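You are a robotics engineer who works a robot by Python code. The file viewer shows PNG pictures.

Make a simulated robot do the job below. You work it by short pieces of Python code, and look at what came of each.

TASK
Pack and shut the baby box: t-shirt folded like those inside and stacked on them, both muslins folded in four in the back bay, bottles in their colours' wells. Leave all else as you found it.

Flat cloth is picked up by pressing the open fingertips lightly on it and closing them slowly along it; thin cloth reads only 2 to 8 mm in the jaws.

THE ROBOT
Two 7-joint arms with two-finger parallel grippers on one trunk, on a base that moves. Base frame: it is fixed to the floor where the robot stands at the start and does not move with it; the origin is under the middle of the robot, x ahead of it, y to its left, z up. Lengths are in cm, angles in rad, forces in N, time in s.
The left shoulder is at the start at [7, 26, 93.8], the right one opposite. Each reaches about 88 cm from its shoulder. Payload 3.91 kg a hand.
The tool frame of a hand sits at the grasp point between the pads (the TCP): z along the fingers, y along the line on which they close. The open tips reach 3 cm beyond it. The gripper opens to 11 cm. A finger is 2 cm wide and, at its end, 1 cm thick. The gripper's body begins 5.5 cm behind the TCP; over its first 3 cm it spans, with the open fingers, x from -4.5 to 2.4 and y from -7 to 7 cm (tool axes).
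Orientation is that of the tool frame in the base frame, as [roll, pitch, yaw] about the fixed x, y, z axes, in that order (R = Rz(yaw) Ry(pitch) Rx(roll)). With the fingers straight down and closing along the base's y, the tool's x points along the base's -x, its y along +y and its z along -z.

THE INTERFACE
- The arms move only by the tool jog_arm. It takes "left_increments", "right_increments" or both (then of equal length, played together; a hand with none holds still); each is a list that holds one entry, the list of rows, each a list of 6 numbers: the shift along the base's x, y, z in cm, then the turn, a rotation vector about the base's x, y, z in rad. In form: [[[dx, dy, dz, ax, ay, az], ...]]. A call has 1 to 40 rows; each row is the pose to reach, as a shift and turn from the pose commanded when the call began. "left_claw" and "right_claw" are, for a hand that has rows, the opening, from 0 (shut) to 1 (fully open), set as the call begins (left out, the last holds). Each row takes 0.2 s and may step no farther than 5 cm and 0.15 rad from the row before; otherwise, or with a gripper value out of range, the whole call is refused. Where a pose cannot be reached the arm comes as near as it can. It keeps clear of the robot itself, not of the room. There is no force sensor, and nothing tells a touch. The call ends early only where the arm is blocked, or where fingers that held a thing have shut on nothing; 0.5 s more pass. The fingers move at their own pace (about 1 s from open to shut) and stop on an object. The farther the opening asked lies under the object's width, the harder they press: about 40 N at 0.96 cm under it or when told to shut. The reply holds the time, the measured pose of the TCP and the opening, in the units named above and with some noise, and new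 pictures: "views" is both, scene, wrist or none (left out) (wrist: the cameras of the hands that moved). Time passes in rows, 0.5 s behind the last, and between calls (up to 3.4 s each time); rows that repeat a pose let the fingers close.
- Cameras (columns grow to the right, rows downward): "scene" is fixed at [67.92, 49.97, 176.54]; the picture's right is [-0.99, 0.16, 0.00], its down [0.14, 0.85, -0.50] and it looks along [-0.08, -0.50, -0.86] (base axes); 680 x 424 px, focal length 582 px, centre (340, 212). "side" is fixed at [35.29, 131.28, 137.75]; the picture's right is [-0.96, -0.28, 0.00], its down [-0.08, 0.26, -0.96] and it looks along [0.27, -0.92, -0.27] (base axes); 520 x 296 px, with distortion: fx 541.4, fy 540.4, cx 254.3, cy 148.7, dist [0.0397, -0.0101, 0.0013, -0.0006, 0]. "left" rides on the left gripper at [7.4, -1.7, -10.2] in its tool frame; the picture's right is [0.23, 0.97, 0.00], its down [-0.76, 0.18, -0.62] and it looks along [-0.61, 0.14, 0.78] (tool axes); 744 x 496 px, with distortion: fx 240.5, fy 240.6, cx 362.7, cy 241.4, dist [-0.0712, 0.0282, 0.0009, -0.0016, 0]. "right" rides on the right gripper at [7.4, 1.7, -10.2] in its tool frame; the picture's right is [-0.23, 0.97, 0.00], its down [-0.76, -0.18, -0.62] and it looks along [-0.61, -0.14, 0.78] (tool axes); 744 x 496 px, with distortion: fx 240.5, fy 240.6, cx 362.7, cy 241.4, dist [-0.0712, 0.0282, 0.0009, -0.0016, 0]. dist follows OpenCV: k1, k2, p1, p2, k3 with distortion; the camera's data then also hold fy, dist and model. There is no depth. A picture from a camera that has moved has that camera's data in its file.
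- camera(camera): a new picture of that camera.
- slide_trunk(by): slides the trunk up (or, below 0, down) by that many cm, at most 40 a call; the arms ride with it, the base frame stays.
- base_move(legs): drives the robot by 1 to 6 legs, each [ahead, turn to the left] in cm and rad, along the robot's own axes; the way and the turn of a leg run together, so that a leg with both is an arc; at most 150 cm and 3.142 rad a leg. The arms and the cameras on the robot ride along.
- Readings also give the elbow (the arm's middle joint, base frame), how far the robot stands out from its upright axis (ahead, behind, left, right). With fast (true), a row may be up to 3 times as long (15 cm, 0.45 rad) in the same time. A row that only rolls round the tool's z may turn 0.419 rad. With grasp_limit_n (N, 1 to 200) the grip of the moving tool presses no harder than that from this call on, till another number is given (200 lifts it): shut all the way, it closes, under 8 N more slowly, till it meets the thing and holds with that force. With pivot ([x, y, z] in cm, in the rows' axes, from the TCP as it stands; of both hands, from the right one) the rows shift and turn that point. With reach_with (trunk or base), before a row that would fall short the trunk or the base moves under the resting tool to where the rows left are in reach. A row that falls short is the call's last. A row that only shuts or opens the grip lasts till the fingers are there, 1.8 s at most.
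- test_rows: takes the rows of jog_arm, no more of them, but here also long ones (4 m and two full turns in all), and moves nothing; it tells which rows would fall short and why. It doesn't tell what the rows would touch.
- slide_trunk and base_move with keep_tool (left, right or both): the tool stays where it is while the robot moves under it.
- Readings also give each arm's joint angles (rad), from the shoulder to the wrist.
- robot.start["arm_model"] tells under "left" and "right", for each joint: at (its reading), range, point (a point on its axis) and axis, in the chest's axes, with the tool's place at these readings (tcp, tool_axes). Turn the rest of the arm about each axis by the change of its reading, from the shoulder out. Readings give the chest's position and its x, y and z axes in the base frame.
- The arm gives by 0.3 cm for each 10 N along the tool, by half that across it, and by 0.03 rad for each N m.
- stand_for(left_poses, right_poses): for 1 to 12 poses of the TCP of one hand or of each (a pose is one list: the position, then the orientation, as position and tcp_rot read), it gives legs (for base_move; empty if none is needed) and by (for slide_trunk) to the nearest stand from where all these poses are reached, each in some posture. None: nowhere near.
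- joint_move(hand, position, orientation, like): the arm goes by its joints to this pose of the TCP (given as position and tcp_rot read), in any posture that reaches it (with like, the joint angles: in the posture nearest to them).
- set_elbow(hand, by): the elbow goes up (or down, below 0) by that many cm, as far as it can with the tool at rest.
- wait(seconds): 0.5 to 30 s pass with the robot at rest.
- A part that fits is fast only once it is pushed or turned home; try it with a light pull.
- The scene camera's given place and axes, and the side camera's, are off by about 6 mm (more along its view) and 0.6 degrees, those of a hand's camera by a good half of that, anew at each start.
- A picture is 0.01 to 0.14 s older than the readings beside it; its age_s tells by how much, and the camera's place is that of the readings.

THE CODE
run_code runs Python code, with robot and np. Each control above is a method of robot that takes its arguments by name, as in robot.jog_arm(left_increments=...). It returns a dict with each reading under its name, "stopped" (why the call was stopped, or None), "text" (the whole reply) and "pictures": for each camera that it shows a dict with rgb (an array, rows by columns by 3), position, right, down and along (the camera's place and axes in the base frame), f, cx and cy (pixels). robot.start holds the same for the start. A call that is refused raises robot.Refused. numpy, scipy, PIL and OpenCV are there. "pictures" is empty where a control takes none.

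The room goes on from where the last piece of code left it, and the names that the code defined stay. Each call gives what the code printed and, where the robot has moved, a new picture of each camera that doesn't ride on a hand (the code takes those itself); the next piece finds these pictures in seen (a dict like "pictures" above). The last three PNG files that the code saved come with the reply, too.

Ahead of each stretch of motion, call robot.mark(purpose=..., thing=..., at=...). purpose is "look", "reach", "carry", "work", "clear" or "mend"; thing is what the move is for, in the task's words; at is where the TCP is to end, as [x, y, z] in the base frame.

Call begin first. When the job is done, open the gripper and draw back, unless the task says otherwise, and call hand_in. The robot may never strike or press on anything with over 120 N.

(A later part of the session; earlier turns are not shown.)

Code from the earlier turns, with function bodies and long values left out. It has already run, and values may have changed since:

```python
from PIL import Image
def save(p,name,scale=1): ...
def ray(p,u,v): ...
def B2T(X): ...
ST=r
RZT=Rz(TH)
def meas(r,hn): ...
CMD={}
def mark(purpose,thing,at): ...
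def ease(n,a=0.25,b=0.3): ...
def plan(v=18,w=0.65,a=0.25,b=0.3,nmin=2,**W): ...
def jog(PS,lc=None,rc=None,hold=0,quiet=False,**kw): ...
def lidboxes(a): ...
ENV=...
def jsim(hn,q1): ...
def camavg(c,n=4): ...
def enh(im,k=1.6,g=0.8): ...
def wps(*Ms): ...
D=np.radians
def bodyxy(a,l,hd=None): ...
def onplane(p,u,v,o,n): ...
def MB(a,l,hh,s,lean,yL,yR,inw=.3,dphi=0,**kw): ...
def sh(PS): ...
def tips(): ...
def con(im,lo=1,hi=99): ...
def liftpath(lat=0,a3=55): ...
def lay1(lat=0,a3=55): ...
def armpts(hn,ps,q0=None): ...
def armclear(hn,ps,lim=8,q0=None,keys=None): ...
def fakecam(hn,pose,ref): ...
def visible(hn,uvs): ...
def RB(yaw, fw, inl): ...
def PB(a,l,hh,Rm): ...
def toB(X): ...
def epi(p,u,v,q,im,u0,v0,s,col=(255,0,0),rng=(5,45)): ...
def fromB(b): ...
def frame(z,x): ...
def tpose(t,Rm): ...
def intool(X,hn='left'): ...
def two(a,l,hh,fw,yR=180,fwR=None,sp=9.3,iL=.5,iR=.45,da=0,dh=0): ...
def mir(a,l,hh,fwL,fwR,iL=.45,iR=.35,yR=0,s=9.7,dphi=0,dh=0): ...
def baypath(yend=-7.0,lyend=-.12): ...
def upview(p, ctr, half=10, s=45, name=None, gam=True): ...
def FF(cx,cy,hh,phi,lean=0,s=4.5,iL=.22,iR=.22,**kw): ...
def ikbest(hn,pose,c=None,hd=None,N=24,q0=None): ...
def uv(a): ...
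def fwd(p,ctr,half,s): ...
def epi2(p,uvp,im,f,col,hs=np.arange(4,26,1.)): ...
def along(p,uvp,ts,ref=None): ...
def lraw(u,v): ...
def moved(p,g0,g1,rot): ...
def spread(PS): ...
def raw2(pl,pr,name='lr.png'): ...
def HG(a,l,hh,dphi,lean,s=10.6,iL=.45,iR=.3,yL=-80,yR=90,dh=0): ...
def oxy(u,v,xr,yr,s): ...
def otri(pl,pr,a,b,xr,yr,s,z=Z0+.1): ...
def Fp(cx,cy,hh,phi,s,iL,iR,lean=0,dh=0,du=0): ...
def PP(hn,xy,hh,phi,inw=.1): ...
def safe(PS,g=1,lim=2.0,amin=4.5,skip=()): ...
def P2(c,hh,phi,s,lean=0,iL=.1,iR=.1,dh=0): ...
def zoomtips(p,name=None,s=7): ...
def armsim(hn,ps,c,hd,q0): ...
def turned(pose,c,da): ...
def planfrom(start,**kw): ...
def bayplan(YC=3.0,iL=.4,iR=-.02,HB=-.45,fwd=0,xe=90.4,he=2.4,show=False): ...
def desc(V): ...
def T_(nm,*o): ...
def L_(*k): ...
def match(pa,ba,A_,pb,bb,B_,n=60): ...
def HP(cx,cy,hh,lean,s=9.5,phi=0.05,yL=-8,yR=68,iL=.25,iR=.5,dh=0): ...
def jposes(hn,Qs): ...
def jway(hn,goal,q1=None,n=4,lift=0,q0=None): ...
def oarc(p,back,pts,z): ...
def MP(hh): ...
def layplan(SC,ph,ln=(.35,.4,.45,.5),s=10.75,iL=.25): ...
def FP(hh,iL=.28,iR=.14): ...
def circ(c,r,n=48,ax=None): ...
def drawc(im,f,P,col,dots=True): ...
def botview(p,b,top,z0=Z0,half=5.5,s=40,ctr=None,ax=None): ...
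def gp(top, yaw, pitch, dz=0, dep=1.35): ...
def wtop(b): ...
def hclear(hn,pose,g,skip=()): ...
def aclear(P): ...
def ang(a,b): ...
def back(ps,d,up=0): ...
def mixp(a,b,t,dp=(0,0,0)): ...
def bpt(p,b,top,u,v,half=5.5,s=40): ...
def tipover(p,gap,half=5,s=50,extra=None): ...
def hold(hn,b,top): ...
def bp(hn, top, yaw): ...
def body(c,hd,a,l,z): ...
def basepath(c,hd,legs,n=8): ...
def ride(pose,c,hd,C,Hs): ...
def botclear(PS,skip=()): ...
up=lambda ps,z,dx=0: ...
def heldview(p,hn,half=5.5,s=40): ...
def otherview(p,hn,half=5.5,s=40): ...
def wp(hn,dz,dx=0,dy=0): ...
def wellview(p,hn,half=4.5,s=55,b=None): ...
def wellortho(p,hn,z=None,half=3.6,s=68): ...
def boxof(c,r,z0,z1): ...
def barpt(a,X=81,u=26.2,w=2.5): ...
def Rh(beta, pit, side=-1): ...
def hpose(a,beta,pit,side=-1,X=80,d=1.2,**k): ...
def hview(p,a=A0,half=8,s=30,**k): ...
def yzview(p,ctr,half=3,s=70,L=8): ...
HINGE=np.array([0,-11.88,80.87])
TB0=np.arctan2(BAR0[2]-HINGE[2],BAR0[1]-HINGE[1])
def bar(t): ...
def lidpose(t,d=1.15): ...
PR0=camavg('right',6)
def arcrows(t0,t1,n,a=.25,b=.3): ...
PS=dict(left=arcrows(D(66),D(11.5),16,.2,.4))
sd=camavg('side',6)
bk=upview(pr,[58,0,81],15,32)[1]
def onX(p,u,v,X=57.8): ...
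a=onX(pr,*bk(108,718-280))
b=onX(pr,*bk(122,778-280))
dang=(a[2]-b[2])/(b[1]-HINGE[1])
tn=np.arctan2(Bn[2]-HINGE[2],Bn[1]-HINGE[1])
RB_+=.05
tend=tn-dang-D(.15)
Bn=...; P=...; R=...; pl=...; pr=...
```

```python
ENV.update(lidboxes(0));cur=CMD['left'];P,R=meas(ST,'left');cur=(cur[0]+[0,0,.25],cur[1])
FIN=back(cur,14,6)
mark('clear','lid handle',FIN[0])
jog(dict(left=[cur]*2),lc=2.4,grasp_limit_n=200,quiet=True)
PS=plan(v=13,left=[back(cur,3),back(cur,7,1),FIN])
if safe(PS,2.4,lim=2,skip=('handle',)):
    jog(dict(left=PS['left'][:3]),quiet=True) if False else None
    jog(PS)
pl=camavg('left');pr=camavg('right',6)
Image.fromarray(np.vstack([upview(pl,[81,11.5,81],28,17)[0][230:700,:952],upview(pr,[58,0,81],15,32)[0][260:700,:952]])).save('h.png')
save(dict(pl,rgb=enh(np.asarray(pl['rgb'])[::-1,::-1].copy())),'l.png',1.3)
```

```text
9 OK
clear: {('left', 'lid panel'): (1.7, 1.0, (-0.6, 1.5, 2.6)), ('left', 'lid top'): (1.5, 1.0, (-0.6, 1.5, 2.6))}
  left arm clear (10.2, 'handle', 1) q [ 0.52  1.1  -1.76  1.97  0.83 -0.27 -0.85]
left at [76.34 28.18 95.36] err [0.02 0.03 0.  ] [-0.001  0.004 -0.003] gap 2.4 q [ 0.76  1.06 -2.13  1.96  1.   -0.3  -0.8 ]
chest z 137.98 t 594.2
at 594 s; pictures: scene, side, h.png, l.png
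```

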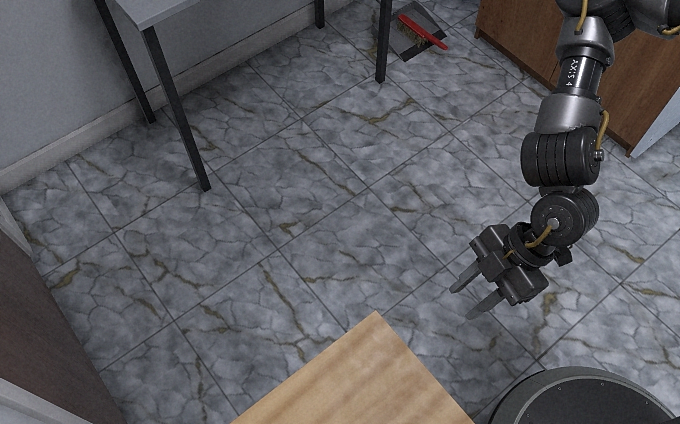

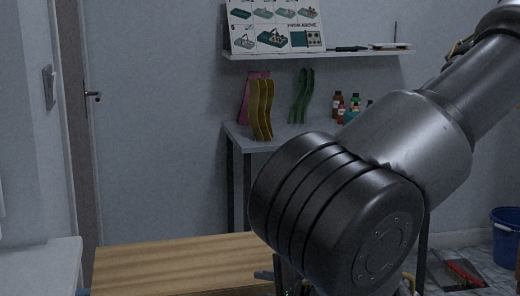

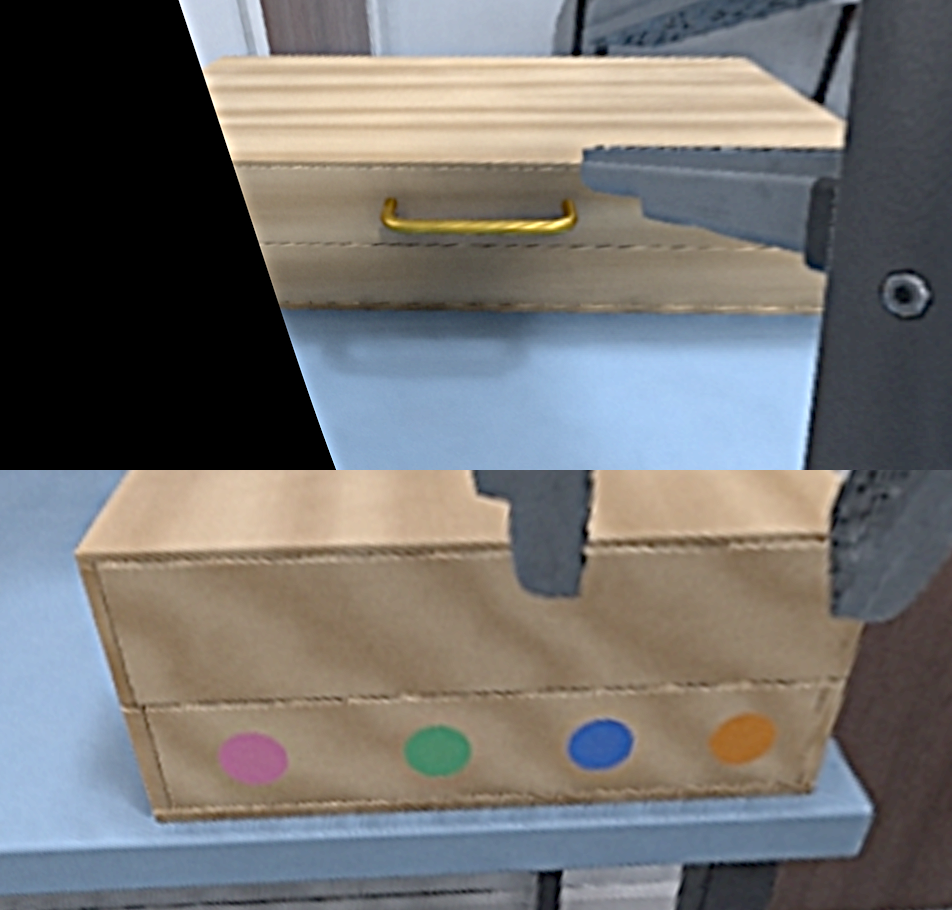

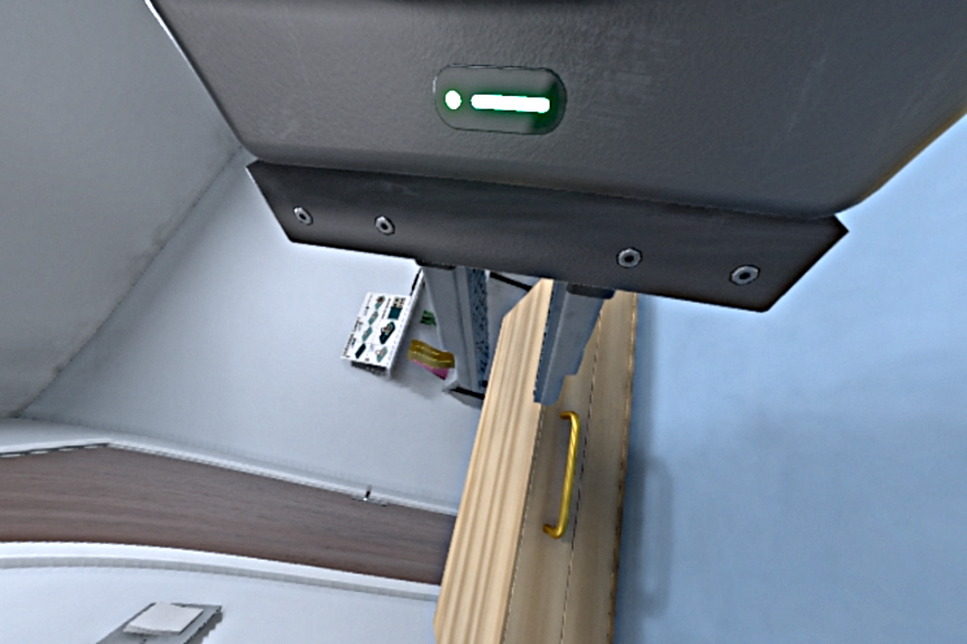

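```python
W=dict(left=[back(CMD['left'],3,2)],right=[back(CMD['right'],4,0)])
PS=plan(v=6,nmin=5,**W)
mark('clear','baby box',W['right'][0][0])
if safe(PS,11,lim=4): jog(PS,lc=11,rc=11)
pr=camavg('right',4);save(dict(pr,rgb=enh(np.asarray(pr['rgb'])[::-1,::-1].copy())),'r.png',1.3)
```

```text
5 OK
clear: {}
  left arm clear (24.2, 'wall', 1) q [ 0.56  1.19 -1.86  2.1   0.9  -0.27 -0.9 ]
  right arm clear (22.1, 'lid near', 1) q [ 1.06  0.67 -1.69  2.14 -0.73 -0.92  1.92]
left at [75.46 30.91 98.48] err [0.03 0.1  0.05] [ 0.001  0.004 -0.002] gap 11.01 q [ 0.76  1.16 -2.14  2.1   1.01 -0.28 -0.88]
right at [44.11 -2.17 96.82] err [-0.03  0.01  0.04] [ 0.004 -0.003  0.   ] gap 11.01 q [ 1.16  0.66 -1.83  2.15 -0.64 -0.91  1.95]
chest z 137.91 t 595.6
at 596 s; pictures: scene, side, r.png
```

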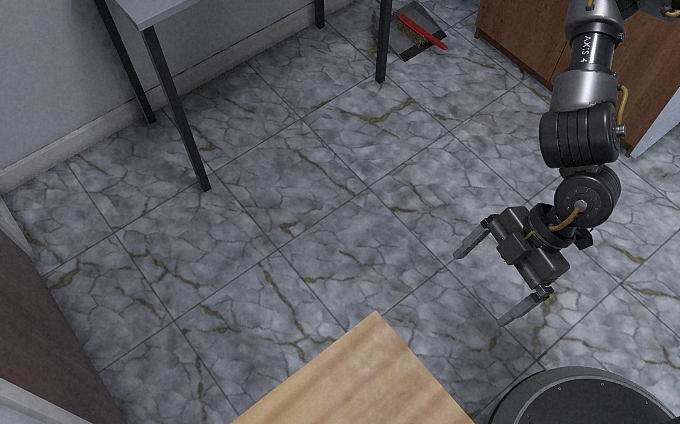

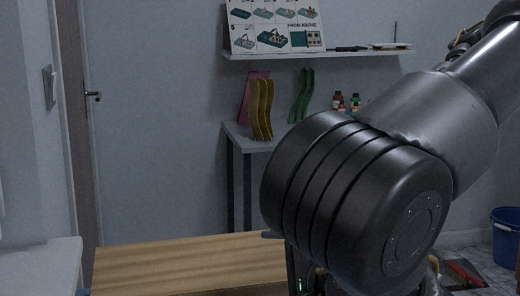

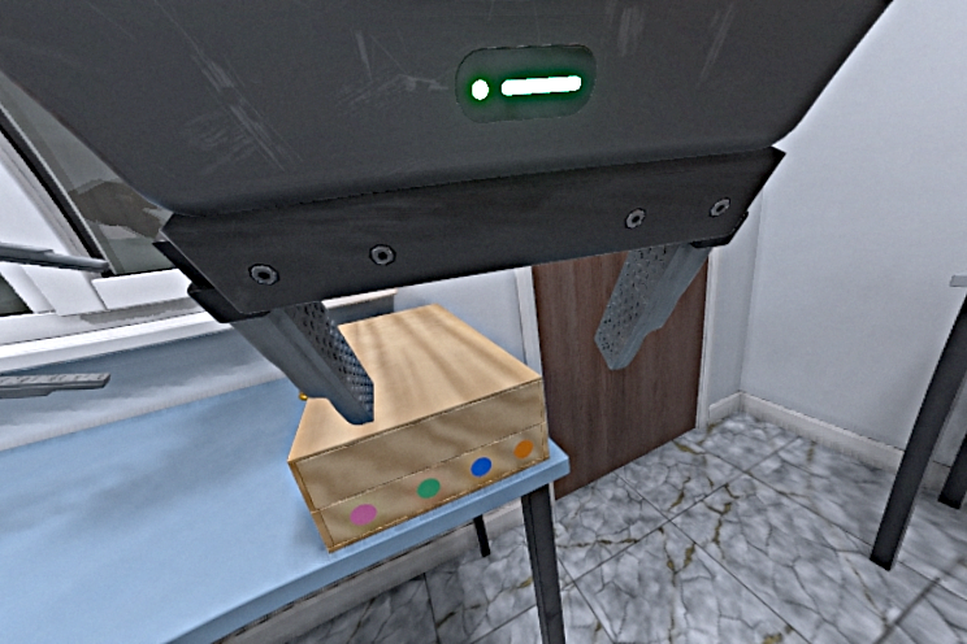

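Request:
hand_in()

```text
Handed in.
```

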